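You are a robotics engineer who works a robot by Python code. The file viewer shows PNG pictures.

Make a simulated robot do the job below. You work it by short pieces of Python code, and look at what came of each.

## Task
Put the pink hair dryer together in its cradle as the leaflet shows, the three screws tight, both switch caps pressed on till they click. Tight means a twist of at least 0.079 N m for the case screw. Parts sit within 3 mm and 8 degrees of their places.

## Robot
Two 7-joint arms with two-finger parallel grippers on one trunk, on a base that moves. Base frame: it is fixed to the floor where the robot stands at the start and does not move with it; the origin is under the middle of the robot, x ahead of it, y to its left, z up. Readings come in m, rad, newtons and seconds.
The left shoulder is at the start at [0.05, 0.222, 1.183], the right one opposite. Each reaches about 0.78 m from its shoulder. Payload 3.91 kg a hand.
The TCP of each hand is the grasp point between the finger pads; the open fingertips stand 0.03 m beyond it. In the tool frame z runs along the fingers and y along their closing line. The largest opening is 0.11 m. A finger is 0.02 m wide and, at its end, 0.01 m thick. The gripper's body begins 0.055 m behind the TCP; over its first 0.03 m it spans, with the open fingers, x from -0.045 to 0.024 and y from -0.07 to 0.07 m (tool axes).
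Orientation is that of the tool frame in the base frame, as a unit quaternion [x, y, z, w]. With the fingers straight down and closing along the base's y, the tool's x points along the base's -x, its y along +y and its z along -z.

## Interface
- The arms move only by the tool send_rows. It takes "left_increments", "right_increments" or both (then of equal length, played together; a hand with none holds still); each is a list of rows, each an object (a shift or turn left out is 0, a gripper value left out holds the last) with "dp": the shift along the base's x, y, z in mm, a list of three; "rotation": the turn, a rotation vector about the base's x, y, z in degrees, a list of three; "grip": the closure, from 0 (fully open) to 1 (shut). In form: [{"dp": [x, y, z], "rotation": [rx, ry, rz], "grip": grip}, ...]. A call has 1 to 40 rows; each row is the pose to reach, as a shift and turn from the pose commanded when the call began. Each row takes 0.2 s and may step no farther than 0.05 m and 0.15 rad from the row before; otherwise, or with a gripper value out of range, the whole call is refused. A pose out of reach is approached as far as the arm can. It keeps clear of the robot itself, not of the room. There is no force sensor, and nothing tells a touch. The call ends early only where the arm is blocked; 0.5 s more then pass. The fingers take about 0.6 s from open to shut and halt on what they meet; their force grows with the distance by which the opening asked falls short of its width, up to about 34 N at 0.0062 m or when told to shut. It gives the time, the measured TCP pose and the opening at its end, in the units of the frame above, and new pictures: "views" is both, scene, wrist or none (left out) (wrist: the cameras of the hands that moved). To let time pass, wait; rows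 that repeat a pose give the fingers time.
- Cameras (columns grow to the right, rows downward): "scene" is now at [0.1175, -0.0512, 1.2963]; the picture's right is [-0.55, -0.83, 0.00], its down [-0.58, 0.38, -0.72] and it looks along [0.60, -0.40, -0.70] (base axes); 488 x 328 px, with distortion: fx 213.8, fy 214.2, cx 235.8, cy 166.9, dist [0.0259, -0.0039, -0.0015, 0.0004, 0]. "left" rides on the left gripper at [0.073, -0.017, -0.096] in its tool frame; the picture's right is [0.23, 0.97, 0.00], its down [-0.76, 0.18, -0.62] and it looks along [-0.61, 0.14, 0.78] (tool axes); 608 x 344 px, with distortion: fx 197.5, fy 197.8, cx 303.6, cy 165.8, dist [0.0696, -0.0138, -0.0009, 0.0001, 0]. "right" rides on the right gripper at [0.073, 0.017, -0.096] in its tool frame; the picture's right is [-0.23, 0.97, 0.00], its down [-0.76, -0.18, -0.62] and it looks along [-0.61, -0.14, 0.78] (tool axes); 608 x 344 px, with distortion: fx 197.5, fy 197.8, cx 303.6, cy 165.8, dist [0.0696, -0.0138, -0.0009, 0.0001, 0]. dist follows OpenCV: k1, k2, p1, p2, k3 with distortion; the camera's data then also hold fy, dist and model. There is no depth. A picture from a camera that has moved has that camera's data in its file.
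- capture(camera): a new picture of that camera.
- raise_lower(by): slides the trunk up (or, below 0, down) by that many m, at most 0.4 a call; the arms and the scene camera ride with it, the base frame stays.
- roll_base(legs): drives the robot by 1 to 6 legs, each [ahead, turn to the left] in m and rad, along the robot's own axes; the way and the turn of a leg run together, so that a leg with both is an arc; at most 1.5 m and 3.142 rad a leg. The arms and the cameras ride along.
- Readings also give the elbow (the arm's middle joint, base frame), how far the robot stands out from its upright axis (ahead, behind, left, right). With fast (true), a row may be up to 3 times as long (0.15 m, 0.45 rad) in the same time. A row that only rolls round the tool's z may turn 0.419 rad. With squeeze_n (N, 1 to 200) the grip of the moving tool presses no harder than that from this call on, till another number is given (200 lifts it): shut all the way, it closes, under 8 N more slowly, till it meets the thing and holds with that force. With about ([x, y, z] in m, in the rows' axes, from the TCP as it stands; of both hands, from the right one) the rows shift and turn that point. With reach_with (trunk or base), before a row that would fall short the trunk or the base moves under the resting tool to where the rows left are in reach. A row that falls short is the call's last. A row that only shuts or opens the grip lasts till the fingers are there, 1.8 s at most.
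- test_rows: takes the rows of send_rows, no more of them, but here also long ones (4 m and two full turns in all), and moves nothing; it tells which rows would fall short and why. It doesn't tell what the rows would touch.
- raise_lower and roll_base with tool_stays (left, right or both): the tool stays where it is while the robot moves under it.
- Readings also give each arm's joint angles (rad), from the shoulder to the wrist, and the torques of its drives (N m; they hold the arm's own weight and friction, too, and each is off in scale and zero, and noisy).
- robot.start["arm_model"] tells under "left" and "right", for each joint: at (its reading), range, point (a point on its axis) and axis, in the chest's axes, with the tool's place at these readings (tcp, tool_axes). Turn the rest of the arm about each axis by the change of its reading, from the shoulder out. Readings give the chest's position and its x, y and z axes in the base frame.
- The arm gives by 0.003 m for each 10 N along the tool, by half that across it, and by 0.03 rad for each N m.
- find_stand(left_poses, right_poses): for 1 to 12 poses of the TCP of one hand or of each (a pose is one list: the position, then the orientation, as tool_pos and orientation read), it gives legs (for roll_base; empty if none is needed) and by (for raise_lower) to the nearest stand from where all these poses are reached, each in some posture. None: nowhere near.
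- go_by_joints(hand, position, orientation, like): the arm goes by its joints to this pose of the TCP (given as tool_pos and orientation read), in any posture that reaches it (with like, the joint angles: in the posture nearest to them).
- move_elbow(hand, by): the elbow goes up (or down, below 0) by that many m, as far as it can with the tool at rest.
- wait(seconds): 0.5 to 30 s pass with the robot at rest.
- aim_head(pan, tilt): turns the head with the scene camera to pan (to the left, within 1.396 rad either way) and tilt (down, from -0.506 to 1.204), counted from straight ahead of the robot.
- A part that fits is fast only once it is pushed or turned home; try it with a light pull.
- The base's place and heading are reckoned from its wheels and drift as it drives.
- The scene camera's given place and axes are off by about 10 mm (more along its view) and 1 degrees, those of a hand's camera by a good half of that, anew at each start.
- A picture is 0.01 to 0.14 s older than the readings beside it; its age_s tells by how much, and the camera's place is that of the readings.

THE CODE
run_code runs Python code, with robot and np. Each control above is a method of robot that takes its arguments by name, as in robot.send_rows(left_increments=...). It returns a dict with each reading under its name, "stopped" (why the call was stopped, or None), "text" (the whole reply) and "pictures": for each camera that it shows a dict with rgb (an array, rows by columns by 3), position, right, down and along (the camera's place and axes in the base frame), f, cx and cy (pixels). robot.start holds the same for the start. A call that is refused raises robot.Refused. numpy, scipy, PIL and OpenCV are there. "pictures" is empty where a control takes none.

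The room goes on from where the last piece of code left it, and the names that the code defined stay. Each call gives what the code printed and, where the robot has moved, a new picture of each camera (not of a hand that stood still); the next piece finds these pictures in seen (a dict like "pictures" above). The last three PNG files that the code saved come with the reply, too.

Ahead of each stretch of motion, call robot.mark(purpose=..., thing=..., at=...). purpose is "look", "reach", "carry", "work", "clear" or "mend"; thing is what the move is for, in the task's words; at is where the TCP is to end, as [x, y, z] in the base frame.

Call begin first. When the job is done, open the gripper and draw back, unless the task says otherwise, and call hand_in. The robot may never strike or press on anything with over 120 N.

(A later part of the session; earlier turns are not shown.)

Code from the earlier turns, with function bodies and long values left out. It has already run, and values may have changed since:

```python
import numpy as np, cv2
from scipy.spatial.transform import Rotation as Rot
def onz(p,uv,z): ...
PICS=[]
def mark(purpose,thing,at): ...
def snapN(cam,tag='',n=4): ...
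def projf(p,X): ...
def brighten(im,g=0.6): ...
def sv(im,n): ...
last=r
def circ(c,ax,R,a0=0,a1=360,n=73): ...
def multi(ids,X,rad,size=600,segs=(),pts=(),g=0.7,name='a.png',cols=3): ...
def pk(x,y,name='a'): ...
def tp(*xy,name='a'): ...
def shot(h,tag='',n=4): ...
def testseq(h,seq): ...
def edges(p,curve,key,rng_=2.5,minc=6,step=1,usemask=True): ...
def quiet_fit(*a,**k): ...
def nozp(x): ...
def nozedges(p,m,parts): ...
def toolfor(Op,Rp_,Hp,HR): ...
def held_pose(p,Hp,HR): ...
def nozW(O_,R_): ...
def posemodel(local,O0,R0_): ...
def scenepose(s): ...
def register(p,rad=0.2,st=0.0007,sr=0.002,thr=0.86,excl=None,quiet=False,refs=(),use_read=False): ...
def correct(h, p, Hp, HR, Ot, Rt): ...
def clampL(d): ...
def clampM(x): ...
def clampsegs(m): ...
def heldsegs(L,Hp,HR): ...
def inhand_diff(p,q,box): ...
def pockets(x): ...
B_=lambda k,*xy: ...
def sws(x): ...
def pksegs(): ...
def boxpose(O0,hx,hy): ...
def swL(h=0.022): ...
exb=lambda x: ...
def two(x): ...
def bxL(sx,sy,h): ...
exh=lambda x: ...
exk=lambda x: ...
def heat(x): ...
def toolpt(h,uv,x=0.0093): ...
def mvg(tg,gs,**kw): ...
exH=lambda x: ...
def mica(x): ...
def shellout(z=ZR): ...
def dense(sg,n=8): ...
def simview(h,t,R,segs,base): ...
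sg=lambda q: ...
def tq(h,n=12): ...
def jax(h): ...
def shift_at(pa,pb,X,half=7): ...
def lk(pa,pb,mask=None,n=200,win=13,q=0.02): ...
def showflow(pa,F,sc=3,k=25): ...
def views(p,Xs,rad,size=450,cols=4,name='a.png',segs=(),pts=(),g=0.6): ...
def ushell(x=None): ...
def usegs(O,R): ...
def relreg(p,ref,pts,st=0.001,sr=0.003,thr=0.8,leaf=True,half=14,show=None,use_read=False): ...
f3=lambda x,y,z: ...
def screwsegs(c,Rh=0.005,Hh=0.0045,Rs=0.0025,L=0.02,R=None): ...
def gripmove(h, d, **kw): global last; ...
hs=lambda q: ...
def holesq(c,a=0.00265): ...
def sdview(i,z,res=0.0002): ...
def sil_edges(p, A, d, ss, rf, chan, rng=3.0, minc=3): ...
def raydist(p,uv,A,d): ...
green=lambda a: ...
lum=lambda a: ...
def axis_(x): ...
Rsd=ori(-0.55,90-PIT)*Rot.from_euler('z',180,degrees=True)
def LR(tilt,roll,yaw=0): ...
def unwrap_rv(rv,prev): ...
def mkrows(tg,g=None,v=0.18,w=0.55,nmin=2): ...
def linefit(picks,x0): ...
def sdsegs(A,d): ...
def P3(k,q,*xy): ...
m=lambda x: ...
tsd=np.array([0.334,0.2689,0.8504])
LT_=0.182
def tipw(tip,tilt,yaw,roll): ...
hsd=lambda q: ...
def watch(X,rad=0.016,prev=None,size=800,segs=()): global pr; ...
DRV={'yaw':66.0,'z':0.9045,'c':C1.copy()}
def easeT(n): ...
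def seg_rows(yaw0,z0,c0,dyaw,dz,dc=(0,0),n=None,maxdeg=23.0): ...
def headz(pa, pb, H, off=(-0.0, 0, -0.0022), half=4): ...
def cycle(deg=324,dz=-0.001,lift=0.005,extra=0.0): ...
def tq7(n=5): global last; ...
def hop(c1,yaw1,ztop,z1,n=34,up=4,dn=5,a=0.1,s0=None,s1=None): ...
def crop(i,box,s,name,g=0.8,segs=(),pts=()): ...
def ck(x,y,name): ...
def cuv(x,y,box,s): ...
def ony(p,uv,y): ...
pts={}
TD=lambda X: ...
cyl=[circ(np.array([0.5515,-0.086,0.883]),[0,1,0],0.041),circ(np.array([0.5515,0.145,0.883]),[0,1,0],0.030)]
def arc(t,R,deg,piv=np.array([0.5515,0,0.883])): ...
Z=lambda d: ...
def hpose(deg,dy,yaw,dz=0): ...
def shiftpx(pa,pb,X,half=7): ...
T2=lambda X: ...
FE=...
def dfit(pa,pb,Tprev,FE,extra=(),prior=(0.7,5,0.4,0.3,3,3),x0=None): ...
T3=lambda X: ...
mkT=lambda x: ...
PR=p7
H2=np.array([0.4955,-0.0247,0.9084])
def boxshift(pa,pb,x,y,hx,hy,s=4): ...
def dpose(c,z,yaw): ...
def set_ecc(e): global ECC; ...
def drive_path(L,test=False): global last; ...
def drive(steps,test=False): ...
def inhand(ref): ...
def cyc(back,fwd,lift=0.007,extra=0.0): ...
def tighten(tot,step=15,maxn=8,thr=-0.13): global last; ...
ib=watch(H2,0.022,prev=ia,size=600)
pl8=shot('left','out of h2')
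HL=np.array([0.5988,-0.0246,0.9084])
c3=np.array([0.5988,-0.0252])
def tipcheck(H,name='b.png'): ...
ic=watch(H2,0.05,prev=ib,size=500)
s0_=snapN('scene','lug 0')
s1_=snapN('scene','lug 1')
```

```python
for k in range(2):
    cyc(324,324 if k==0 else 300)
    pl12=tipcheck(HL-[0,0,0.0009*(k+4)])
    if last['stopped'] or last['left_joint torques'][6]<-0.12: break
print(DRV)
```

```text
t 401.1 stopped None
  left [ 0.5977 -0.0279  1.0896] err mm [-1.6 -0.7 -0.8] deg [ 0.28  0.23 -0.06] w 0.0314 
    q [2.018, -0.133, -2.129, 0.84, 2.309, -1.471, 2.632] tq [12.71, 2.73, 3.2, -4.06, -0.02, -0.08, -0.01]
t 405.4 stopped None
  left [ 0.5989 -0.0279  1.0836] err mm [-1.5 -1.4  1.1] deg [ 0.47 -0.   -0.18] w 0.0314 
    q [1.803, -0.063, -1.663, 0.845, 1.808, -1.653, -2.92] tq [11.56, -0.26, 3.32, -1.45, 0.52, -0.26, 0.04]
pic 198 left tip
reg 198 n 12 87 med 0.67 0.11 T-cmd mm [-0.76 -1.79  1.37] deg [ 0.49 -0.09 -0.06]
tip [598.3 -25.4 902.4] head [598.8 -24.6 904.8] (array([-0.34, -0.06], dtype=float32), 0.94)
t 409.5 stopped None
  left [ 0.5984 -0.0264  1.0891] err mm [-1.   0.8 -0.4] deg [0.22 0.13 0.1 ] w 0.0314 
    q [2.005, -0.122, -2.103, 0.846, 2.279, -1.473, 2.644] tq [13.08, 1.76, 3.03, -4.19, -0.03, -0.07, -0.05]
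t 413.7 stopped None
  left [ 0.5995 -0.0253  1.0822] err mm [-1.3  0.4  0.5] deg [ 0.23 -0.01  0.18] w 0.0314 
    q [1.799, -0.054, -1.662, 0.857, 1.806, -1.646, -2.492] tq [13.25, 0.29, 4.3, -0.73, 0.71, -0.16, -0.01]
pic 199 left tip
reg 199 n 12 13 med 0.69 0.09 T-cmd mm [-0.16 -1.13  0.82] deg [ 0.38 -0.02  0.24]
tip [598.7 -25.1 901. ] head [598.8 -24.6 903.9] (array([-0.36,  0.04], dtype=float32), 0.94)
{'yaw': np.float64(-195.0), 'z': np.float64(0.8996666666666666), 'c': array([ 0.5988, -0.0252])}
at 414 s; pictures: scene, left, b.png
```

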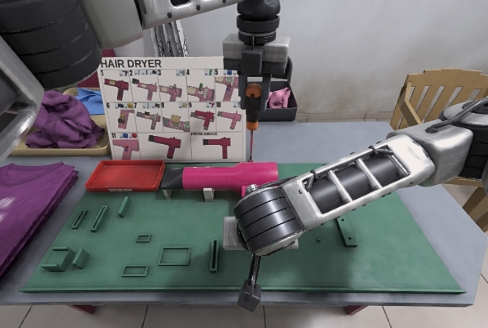

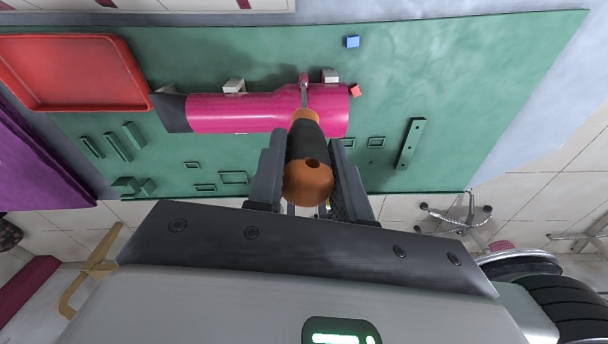

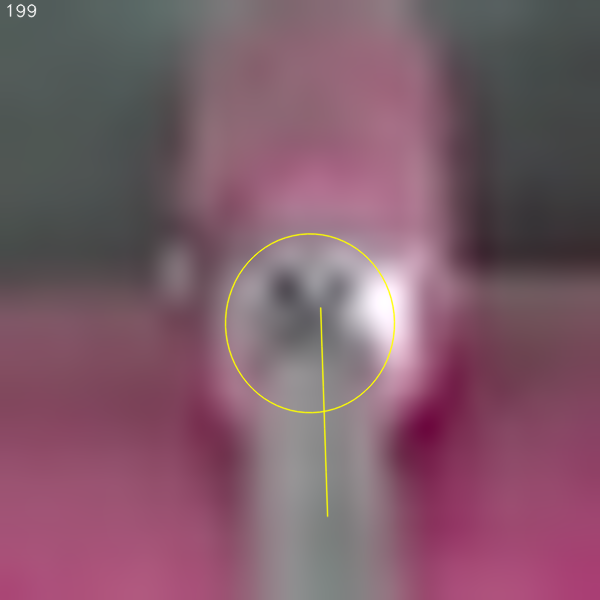

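```python
cyc(300,105)
tot=tighten(1701,step=15,maxn=9,thr=-0.14); print(tot,DRV)
```

```text
t 417.6 stopped None
  left [ 0.5976 -0.0282  1.0878] err mm [-1.8 -1.  -0.9] deg [-0.03 -0.25  0.1 ] w 0.0314 
    q [2.005, -0.115, -2.094, 0.86, 2.265, -1.466, 2.655] tq [12.89, 1.79, 3.17, -4.28, 0.06, -0.18, 0.01]
t 420.2 stopped None
  left [ 0.594  -0.024   1.0827] err mm [-2.7  1.2  1.3] deg [ 0.03 -0.34  0.13] w 0.0314 
    q [1.932, -0.061, -1.932, 0.904, 2.082, -1.51, 0.885] tq [12.01, 0.82, 3.27, -2.06, 0.41, 0.06, 0.03]
t 421.0 stopped None
  left [ 0.595  -0.0234  1.0813] err mm [-1.8  1.3 -0. ] deg [ 0.09 -0.58  0.29] w 0.0314 
    q [1.916, -0.049, -1.89, 0.92, 2.037, -1.522, 0.639] tq [12.05, 0.54, 3.81, -2.48, 0.52, 0.09, -0.13]
total 1716
tq7 [-0.13 -0.07 -0.07 -0.07] mean -0.085 others [11.8   0.46  3.72 -2.3   0.53  0.18]
t 423.3 stopped None
  left [ 0.5953 -0.0232  1.0813] err mm [-1.7  0.9  0. ] deg [-0.01 -0.7   0.84] w 0.0314 
    q [1.897, -0.044, -1.854, 0.916, 2.0, -1.541, 0.394] tq [11.48, 0.58, 3.99, -2.34, 0.49, 0.12, -0.24]
total 1731
tq7 [-0.24 -0.18 -0.17 -0.18] mean -0.193 others [11.76  0.49  3.74 -2.07  0.43  0.15]
1731 {'yaw': np.float64(-30.0), 'z': np.float64(0.8992916666666665), 'c': array([ 0.5988, -0.0252])}
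at 425 s; pictures: scene, left
```

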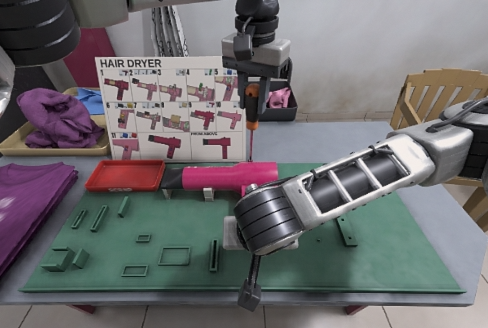

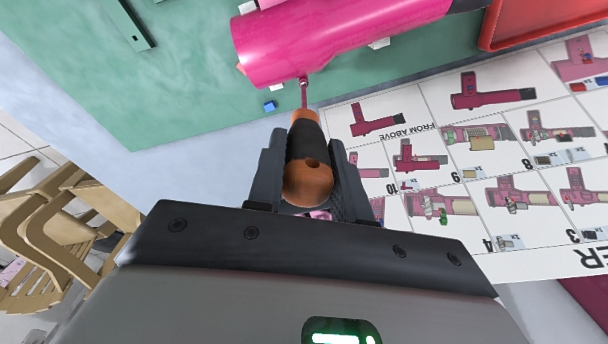

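```python
mark('clear','third case screw',[*c3,0.915+LT_])
drive([(0.6,0,{'n':2}),(0,0.012,{'n':6})])
pl13=tipcheck(HL-[0,0,0.0048]); id_=watch(H2,0.06,prev=ic,size=500)
print(tsd,Rsd.as_matrix().round(3)); 
for n in ('seqC2','seqL'):
    for w_ in globals()[n]: print(n,np.round(w_[0],3),np.round(w_[1].apply([0,0,1]),2),np.round(w_[1].apply([1,0,0]),2),w_[2:])
```

```text
t 426.6 stopped None
  left [ 0.595  -0.0237  1.0922] err mm [-1.9  0.5 -1.1] deg [ 0.07 -0.25  0.14] w 0.0314 
    q [1.908, -0.049, -1.84, 0.894, 2.004, -1.567, 0.38] tq [15.93, 1.8, 5.43, -2.97, 0.27, 0.34, 0.0]
pic 200 left tip
reg 200 n 13 125 med 0.59 0.11 T-cmd mm [-0.74  0.6  -1.43] deg [ 0.08 -0.13 -0.08]
tip [598.5 -24.3 910.4] head [598.8 -24.6 903.6] (array([0.6 , 0.19], dtype=float32), 0.93)
pic 201 right watch
[0.334  0.2689 0.8504] [[ 0.063 -0.01   0.998]
 [-0.001 -1.    -0.01 ]
 [ 0.998  0.    -0.063]]
seqC2 [0.389 0.285 0.927] [ 0.99  0.   -0.12] [0.12 0.   0.99] ()
seqC2 [0.489 0.29  0.971] [ 0.91 -0.   -0.41] [0.39 0.26 0.88] ()
seqC2 [0.524 0.28  1.023] [ 0.72  0.   -0.69] [0.35 0.87 0.36] ()
seqC2 [0.508 0.24  1.111] [ 0.34  0.   -0.94] [-0.6   0.77 -0.22] ()
seqC2 [0.444 0.09  1.128] [ 0.09  0.   -1.  ] [-0.96 -0.26 -0.08] ()
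seqC2 [ 0.404 -0.024  1.118] [ 0.  0. -1.] [-0.44 -0.9   0.  ] ()
seqC2 [ 0.404 -0.024  1.101] [ 0.  0. -1.] [-0.41 -0.91  0.  ] (0.05,)
seqL [0.45  0.28  0.965] [ 0.26 -0.   -0.97] [-0.55  0.82 -0.15] ()
seqL [0.465 0.31  0.955] [ 0.64  0.   -0.77] [0.32 0.91 0.27] ()
seqL [0.45  0.32  0.945] [ 0.91  0.   -0.42] [0.41 0.26 0.88] ()
seqL [0.39 0.3  0.93] [ 0.99  0.   -0.14] [0.14 0.   0.99] ()
seqL [0.338 0.271 0.905] [ 1.   -0.01 -0.06] [ 0.06 -0.    1.  ] ()
seqL [0.334 0.269 0.886] [ 1.   -0.01 -0.06] [ 0.06 -0.    1.  ] (0.08,)
at 427 s; pictures: scene, left, b.png, a.png
```

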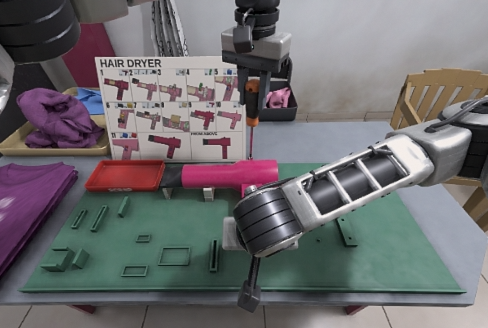

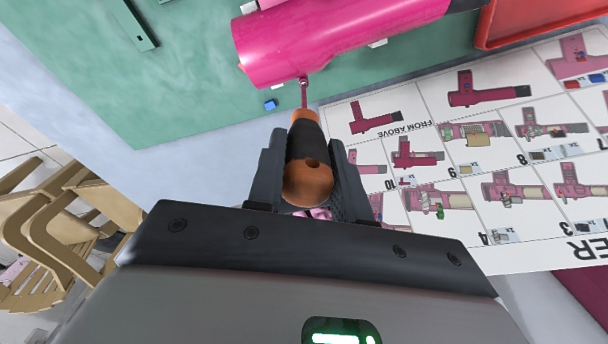

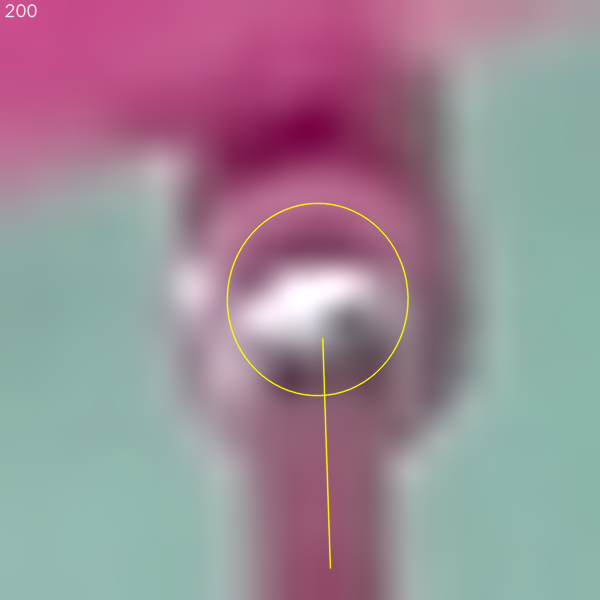

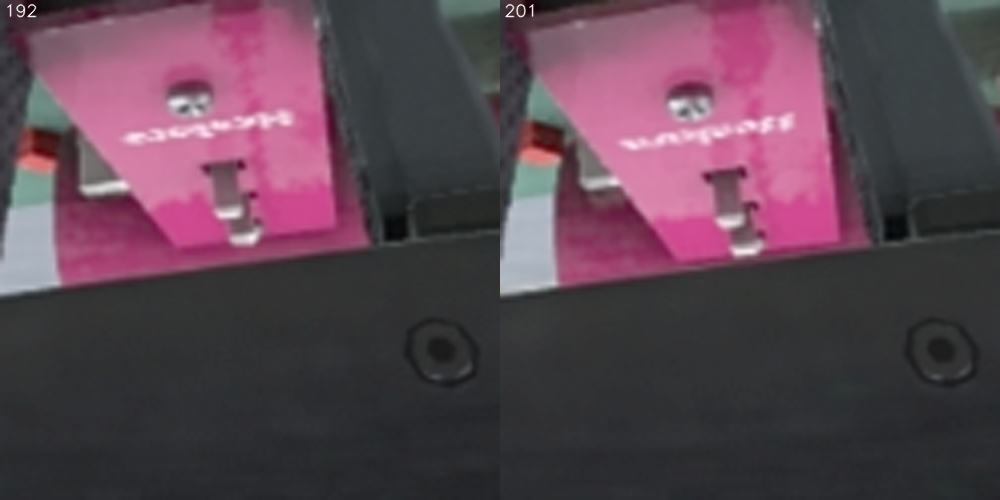

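```python
t=tq7(6); print(last['right_joint torques'])
s2_=snapN('scene','stuck'); 
sv(np.vstack([cv2.resize(brighten(s['rgb'],0.8)[140:205,150:290],None,fx=9,fy=9,interpolation=cv2.INTER_CUBIC) for s in (s1_,s2_)]),'a.png')
for X in (pts['h1'],FE['txt'],np.array([0.4485,-0.024,0.905]),np.array([0.5138,-0.046,0.8991])):
    d,mx=shiftpx(PICS[ic],PICS[id_],X,half=6); e=projf(PR,X+[0,0,0.001])[0]-projf(PR,X)[0]; print(np.round(X,3),d,mx,'mm up %.2f'%(d@e/(e@e)))
crop(pl13['id'],(220,0,420,130),7,'b.png',segs=cyl+[circ(HL-[0,0,0.009],[0,0,1],0.007)])
```

```text
tq7 [ 0.   -0.05  0.    0.02  0.03  0.02] mean 0.003 others [14.23  1.38  4.31 -3.01  0.16  0.04]
[11.45, -1.44, 5.67, 1.66, -0.66, -0.06, -0.21]
pic 202 scene stuck
[ 0.403 -0.023  0.903] [0.05 0.79] 0.96 mm up 0.63
[ 0.423 -0.022  0.899] [0.08 1.33] 0.9 mm up 1.17
[ 0.448 -0.024  0.905] [0.26 2.25] 0.96 mm up 2.11
[ 0.514 -0.046  0.899] [-1.68  0.65] 0.54 mm up 0.59
at 429 s; pictures: scene, a.png, b.png
```

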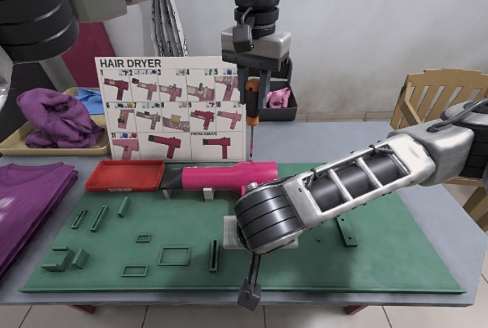

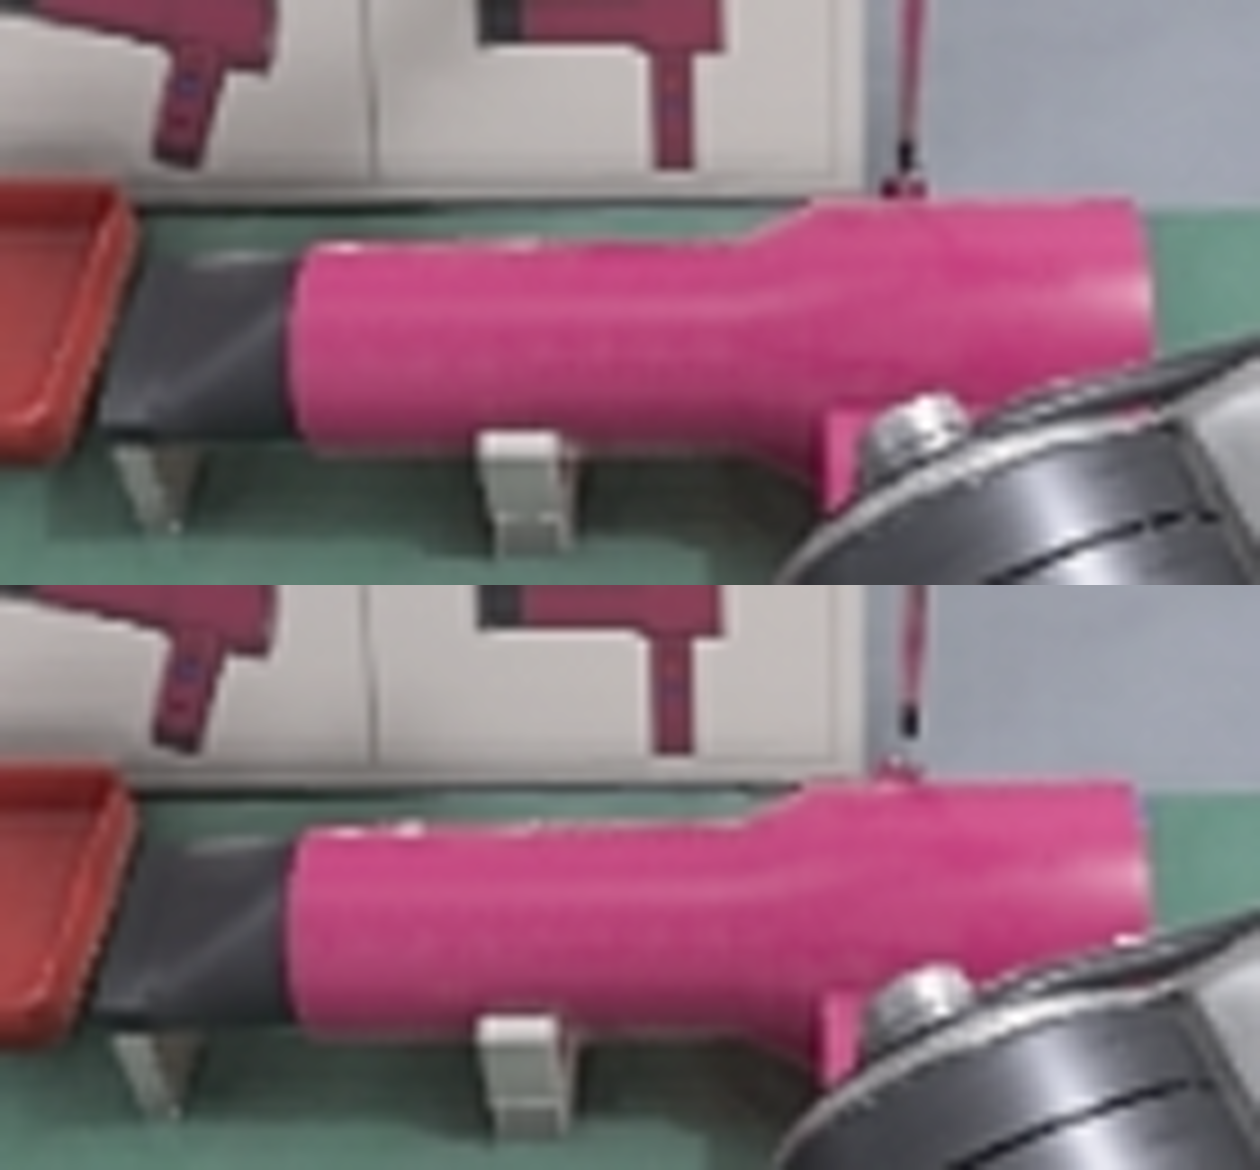

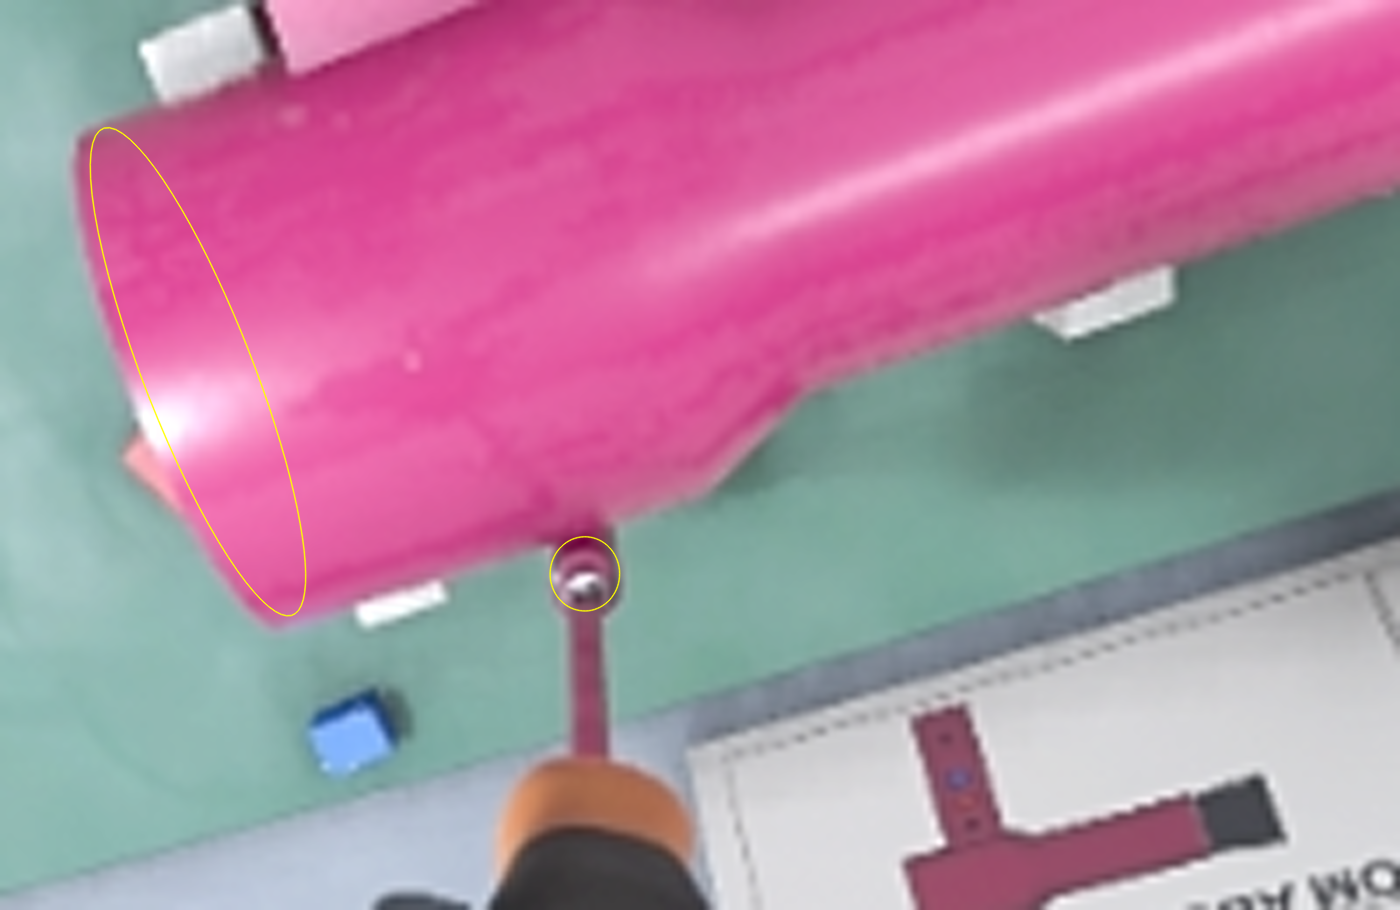

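```python
ie=watch(H2,0.06,prev=ic,size=600)
for X in (pts['h1'],FE['txt'],np.array([0.4485,-0.024,0.905])):
    d,mx=shiftpx(PICS[ic],PICS[ie],X,half=6); e=projf(PR,X+[0,0,0.001])[0]-projf(PR,X)[0]; print(np.round(X,3),d,mx,'mm up %.2f'%(d@e/(e@e)))
pl14=shot('left','free'); register(pl14,rad=0.3,use_read=True); print(boxshift(pl13,pl14,305,118,11,6),boxshift(pl8,pl14,305,118,11,6))
crop(pl14['id'],(220,0,420,130),7,'b.png',segs=cyl+[circ(HL-[0,0,0.009],[0,0,1],0.007)])
print(last['left_joint torques'],last['right_joint torques'])
```

```text
pic 203 right watch
[ 0.403 -0.023  0.903] [0.26 0.19] 0.96 mm up 0.17
[ 0.423 -0.022  0.899] [0.16 0.24] 0.89 mm up 0.23
[ 0.448 -0.024  0.905] [0.31 0.57] 0.97 mm up 0.56
pic 204 left free
reg 204 n 14 126 med 0.51 0.12 T-cmd mm [-0.64  0.22 -0.38] deg [-0.23 -0.33 -0.18]
(array([-0.02,  0.01], dtype=float32), 1.0) (array([-0.09,  0.07], dtype=float32), 0.99)
[13.47, 1.17, 3.86, -2.78, 0.1, -0.14, 0.02] [11.45, -1.44, 5.67, 1.66, -0.66, -0.06, -0.21]
at 429 s; pictures: a.png, b.png
```

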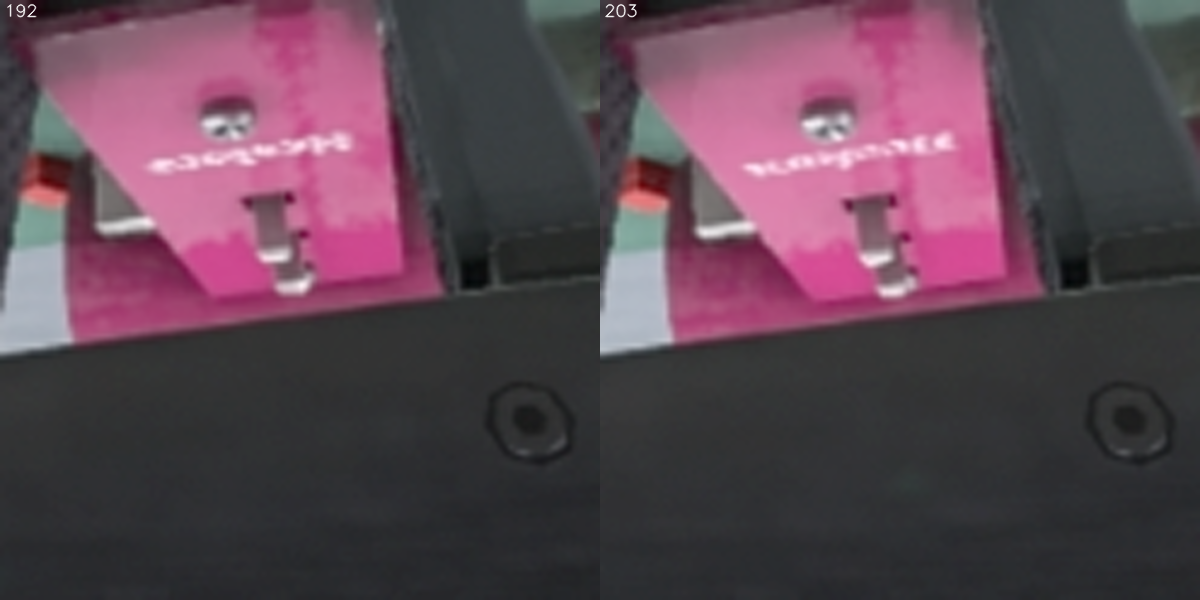

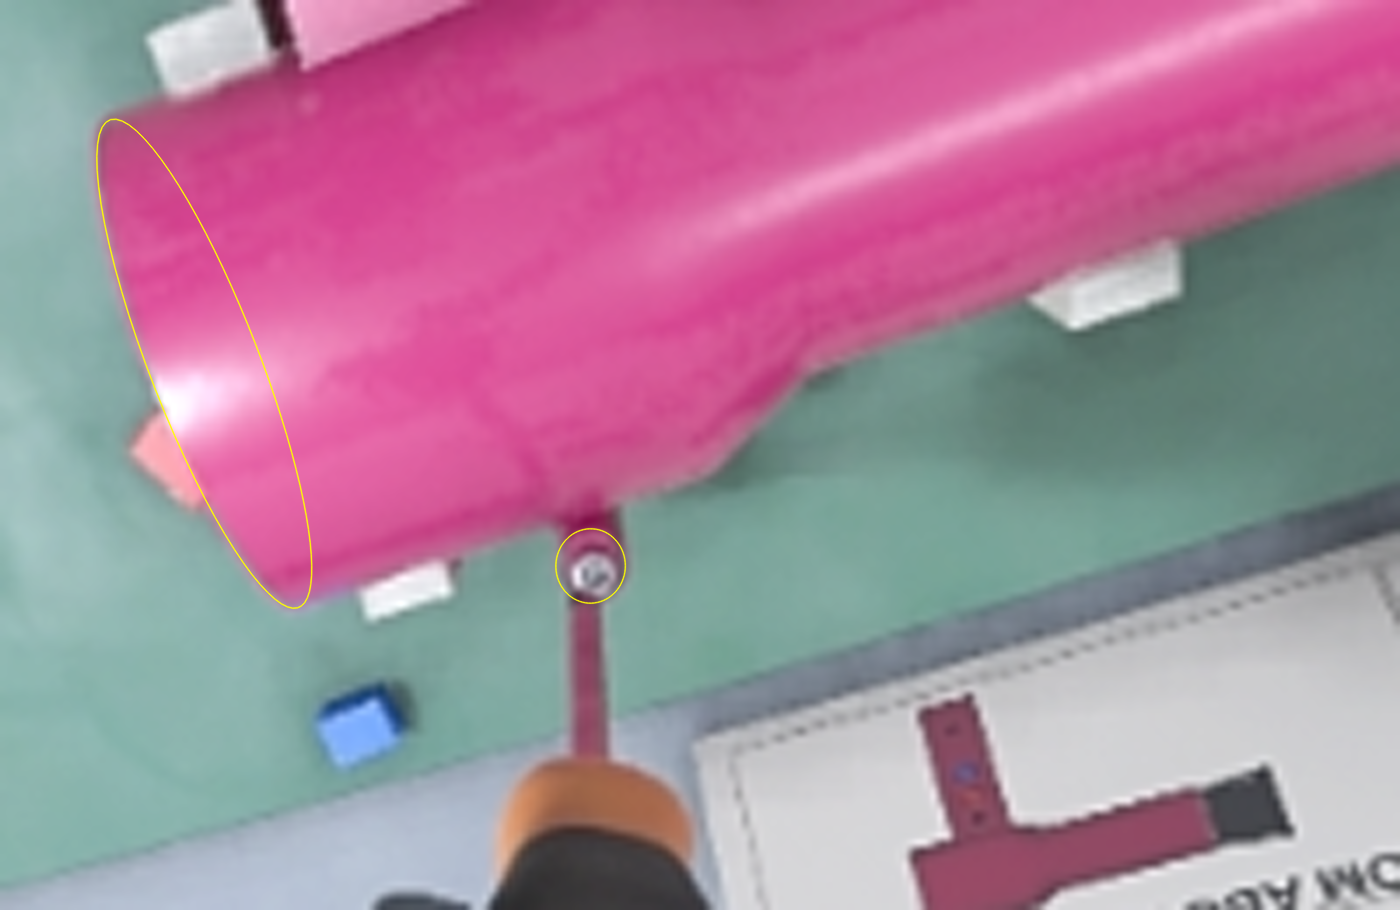

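```python
def capviews(X,ids,name,rad=0.02,size=330,cols=5,segs=()):
    ok=[]
    for i in ids:
        p=PICS[i]; u=projf(p,X)[0]
        if 8<u[0]<p['rgb'].shape[1]-8 and 8<u[1]<p['rgb'].shape[0]-8: ok.append(i)
    multi(ok,X,rad,size,segs=segs,name=name,cols=cols,g=0.75); return ok
ids=[17,19,21,81,83,85,132,134,137,144,147,190,191,194,197,199,204]
print([(i,np.round(PICS[i]['position'],2).tolist()) for i in ids])
print(capviews(np.array([0.56,-0.105,0.838]),ids,'a.png',rad=0.025))
print(capviews(np.array([0.625,-0.10,0.838]),ids,'b.png',rad=0.025))
```

```text
[(17, [0.47, -0.1, 1.07]), (19, [0.47, -0.1, 1.03]), (21, [0.47, -0.1, 1.07]), (81, [0.47, -0.08, 1.08]), (83, [0.47, -0.08, 1.05]), (85, [0.47, -0.08, 1.04]), (132, [0.42, -0.22, 0.97]), (134, [0.52, -0.0, 1.05]), (137, [0.52, -0.01, 1.03]), (144, [0.39, -0.11, 1.2]), (147, [0.39, -0.11, 1.19]), (190, [0.64, -0.1, 1.2]), (191, [0.64, -0.1, 1.19]), (194, [0.68, -0.06, 1.19]), (197, [0.68, -0.06, 1.19]), (199, [0.68, -0.03, 1.18]), (204, [0.51, -0.0, 1.19])]
[17, 19, 21, 81, 83, 85, 132, 134, 137, 144, 147, 190, 191, 194, 197, 199, 204]
[17, 19, 21, 81, 83, 85, 132, 134, 137, 144, 147, 194, 197, 199, 204]
at 429 s; pictures: a.png, b.png
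```

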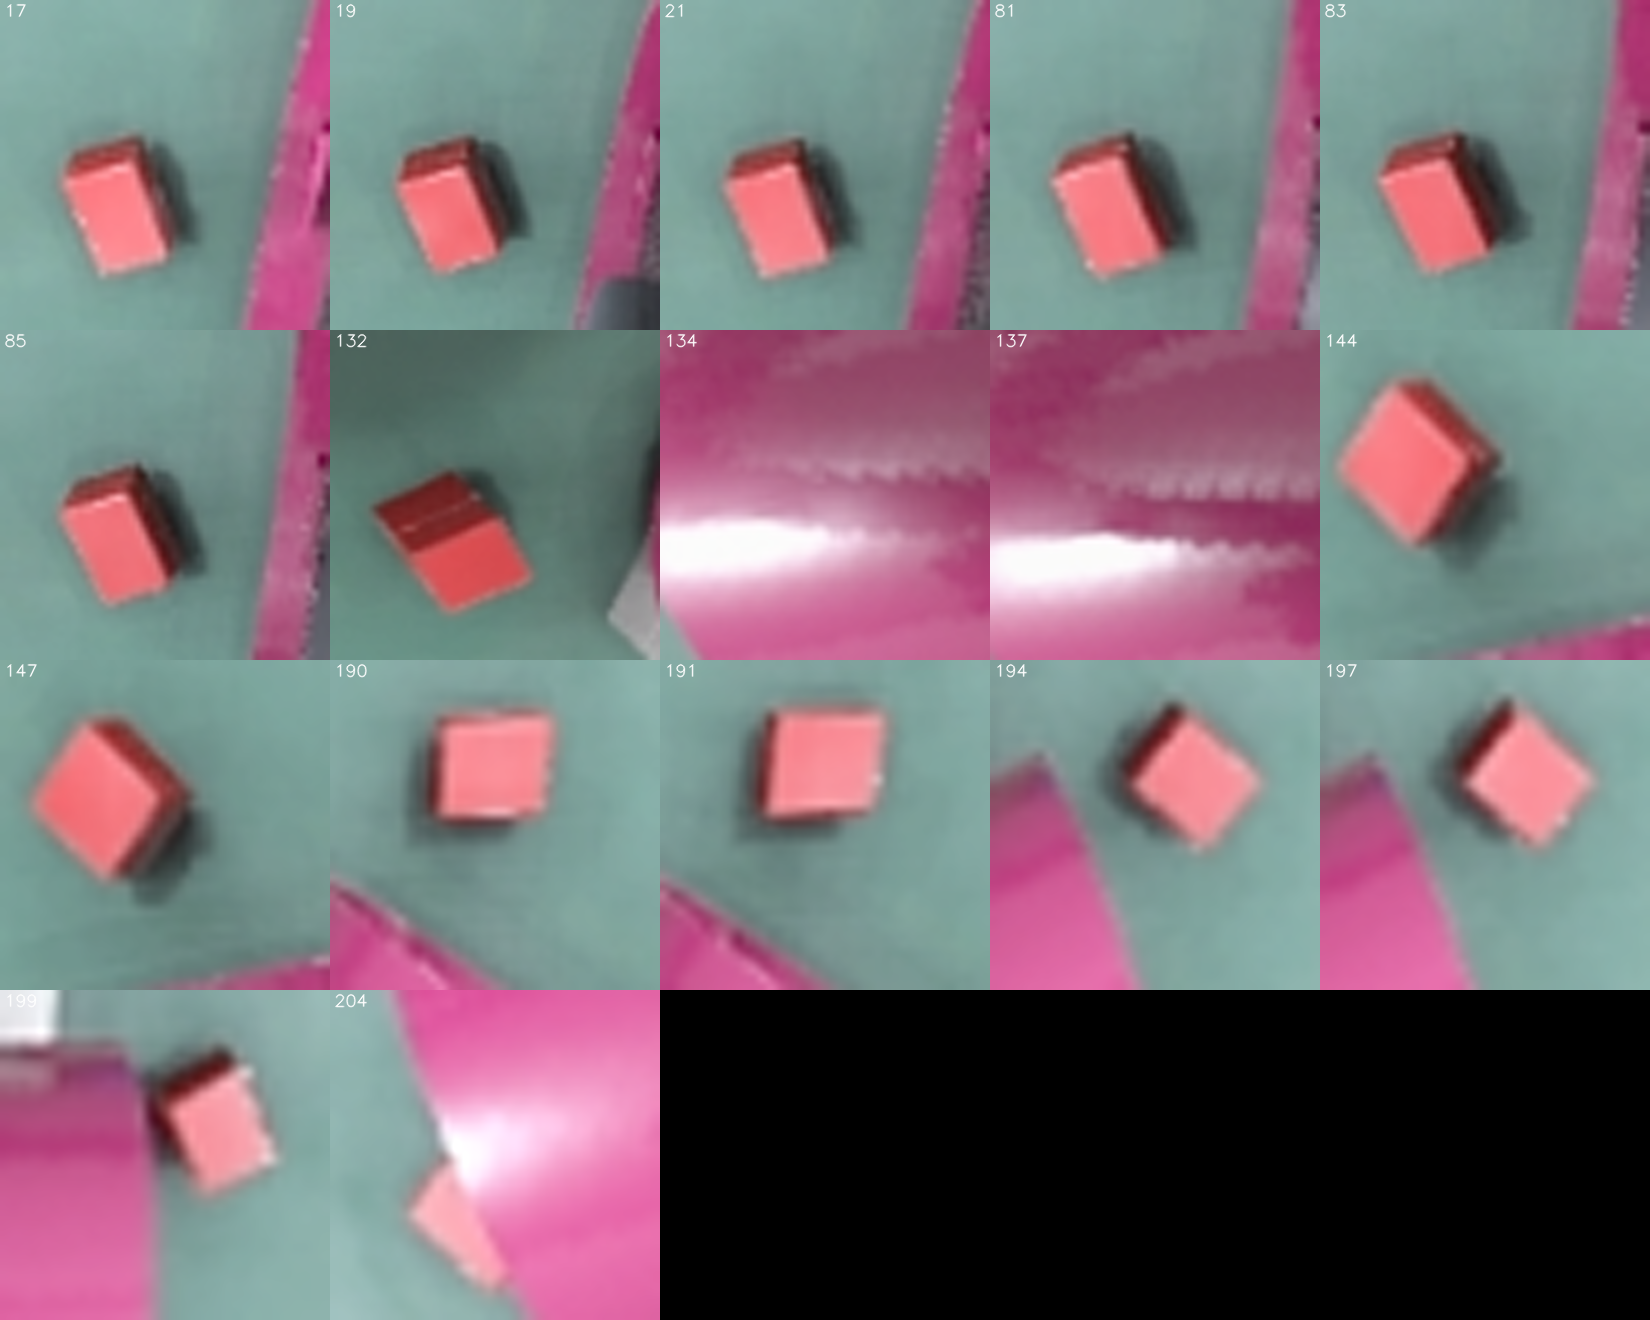

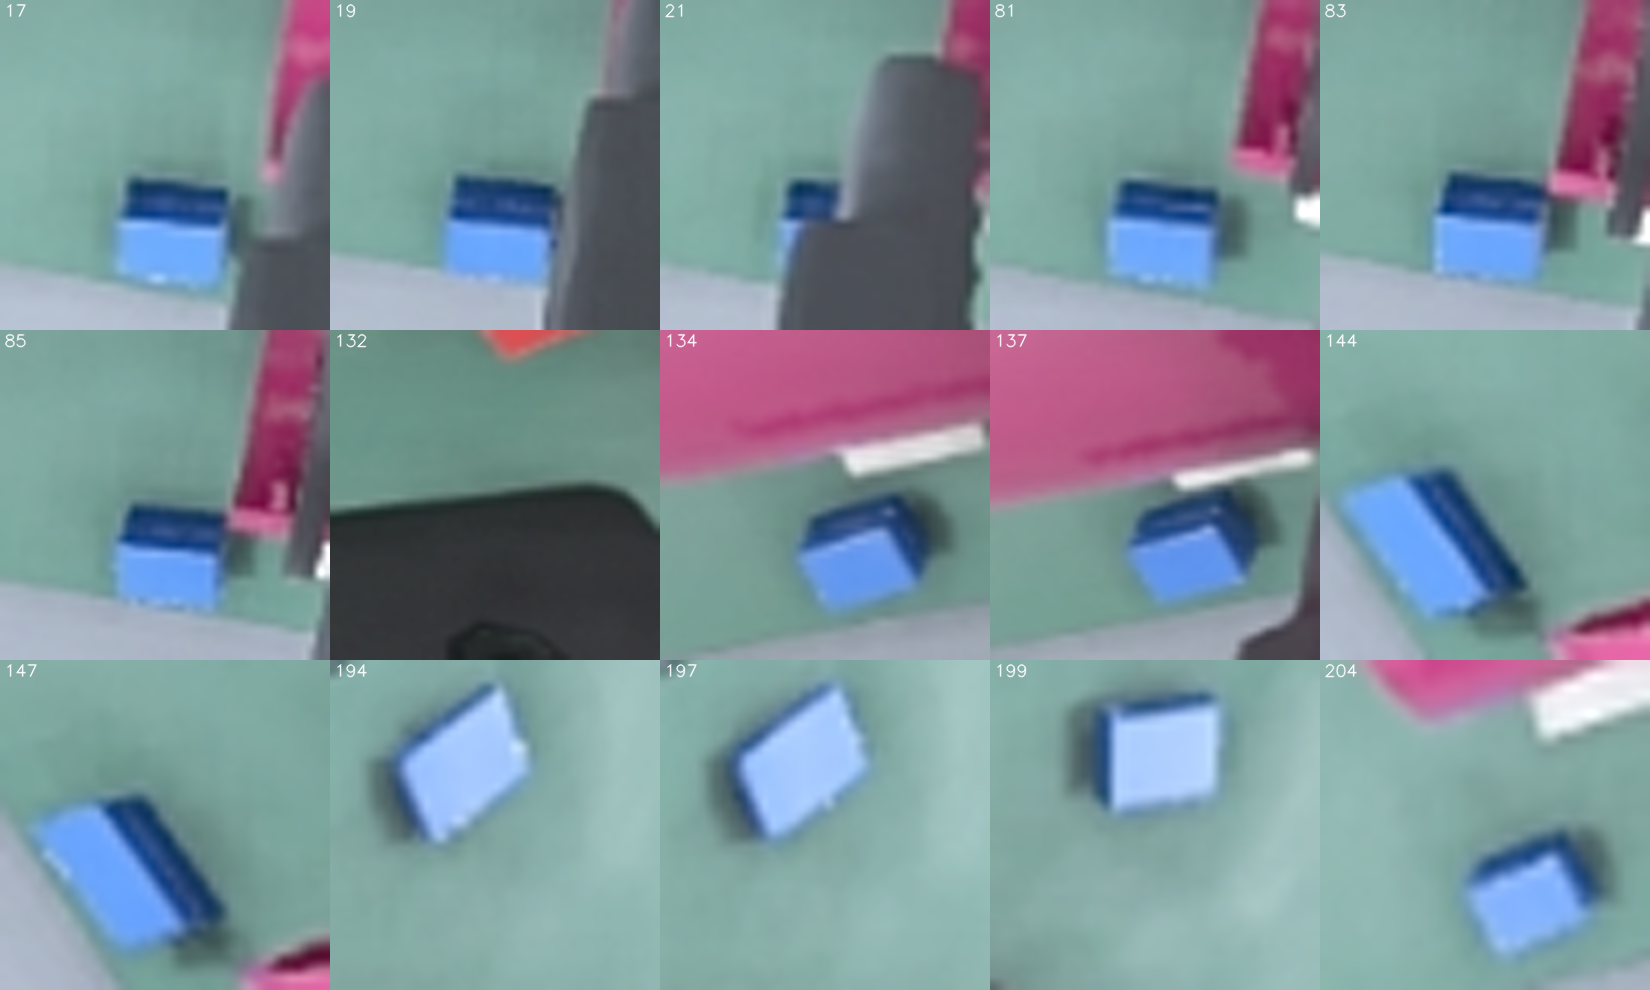

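```python
def capbox(x):
    # x: cx,cy (mm), yaw of long side from +Y (deg), short, long, height (mm), z0
    R=Rot.from_euler('z',x[2],degrees=True); c=np.array([x[0],x[1],x[6]])/1e3; v=lambda a,b,d:c+R.apply([a*x[3]/2e3,b*x[4]/2e3,d*x[5]/1e3]); m={}
    cs=[(-1,-1),(1,-1),(1,1),(-1,1)]
    for k in range(4):
        m['t%d'%k]=v(*cs[k],1); m['b%d'%k]=v(*cs[k],0)
        m['T%d'%k]=np.linspace(v(*cs[k],1),v(*cs[(k+1)%4],1),9); m['B%d'%k]=np.linspace(v(*cs[k],0),v(*cs[(k+1)%4],0),9); m['V%d'%k]=np.linspace(v(*cs[k],0),v(*cs[k],1),7)
    return m
def vis_edges(p,m):
    c=np.mean([m['t%d'%k] for k in range(4)],0); vis=[]
    for k in range(4):
        mid=m['T%d'%k][4]; n=mid-c; vis.append(np.dot(p['position']-mid,n/np.linalg.norm(n))/np.linalg.norm(p['position']-mid))
    ks=[]
    for k in range(4):
        if abs(vis[k])>0.2 or vis[k]<0: ks.append('T%d'%k)
        if vis[k]>0.3: ks.append('B%d'%k)
        if (vis[k]>0.3 and vis[k-1]<0) or (vis[k-1]>0.3 and vis[k]<0): ks.append('V%d'%k)
    return ks
def fitcap(x,ids,prior,its=3,rng=2.0):
    for it in range(its):
        m=capbox(x); pk_=[]
        for i in ids:
            for k in vis_edges(PICS[i],m): pk_+=edges(PICS[i],m[k],k,rng_=rng if it==0 else 1.3,minc=5)
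        x=quiet_fit(capbox,x,pk_,prior=prior)
    return x
capviews(np.array([0.56,-0.105,0.838]),ids,'a.png',rad=0.025)
for xy in [[(399,186),(1381,181),(410,553)],[(461,169),(1441,165),(494,514)],[(503,253),(1494,248),(533,577)],[(441,274),(1432,275),(452,612)],[(411,156),(373,510)],[(471,138),(453,472)]]: tp(*xy)
for xy in [(778,710),(886,712),(873,808),(768,817)]: print(np.round(onz(*pk(*xy),0.8435)*1e3,1))
capviews(np.array([0.625,-0.10,0.838]),ids,'b.png',rad=0.025)
for xy in [(1107,222),(1216,228),(1211,287),(1108,275),(1111,710),(1221,704),(1217,800),(1113,812)]: print(np.round(onz(*pk(xy[0],xy[1],'b'),0.8435)*1e3,1))
```

```text
[ 563.4 -120.8  845.3] [[0.1, -0.2], [0.2, -0.1], [-0.2, 0.5]]
[ 557.3 -110.8  845.9] [[0.2, -0.4], [0.7, -0.7], [-0.8, 1.5]]
[ 571.  -101.7  846.8] [[0.0, -0.3], [-0.2, 0.5], [0.2, -0.3]]
[ 578.4 -111.9  846.2] [[0.1, -0.1], [-0.1, 0.1], [-0.0, -0.0]]
[ 563.2 -120.7  834.1] [[0.0, -0.0], [-0.0, 0.0]]
[ 556.5 -110.4  834.9] [[0.3, -0.3], [-0.3, 0.5]]
[ 577.6 -113.4  843.5]
[ 561.6 -121.3  843.5]
[ 555.5 -110.5  843.5]
[ 570.7 -101.3  843.5]
[ 634.2 -107.6  843.5]
[631.  -88.5 843.5]
[644.1 -87.8 843.5]
[ 645.7 -106.5  843.5]
[642.7 -88.1 843.5]
[ 642.7 -105.9  843.5]
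[ 629.6 -107.5  843.5]
[628.6 -90.2 843.5]
at 429 s; pictures: a.png, b.png
```

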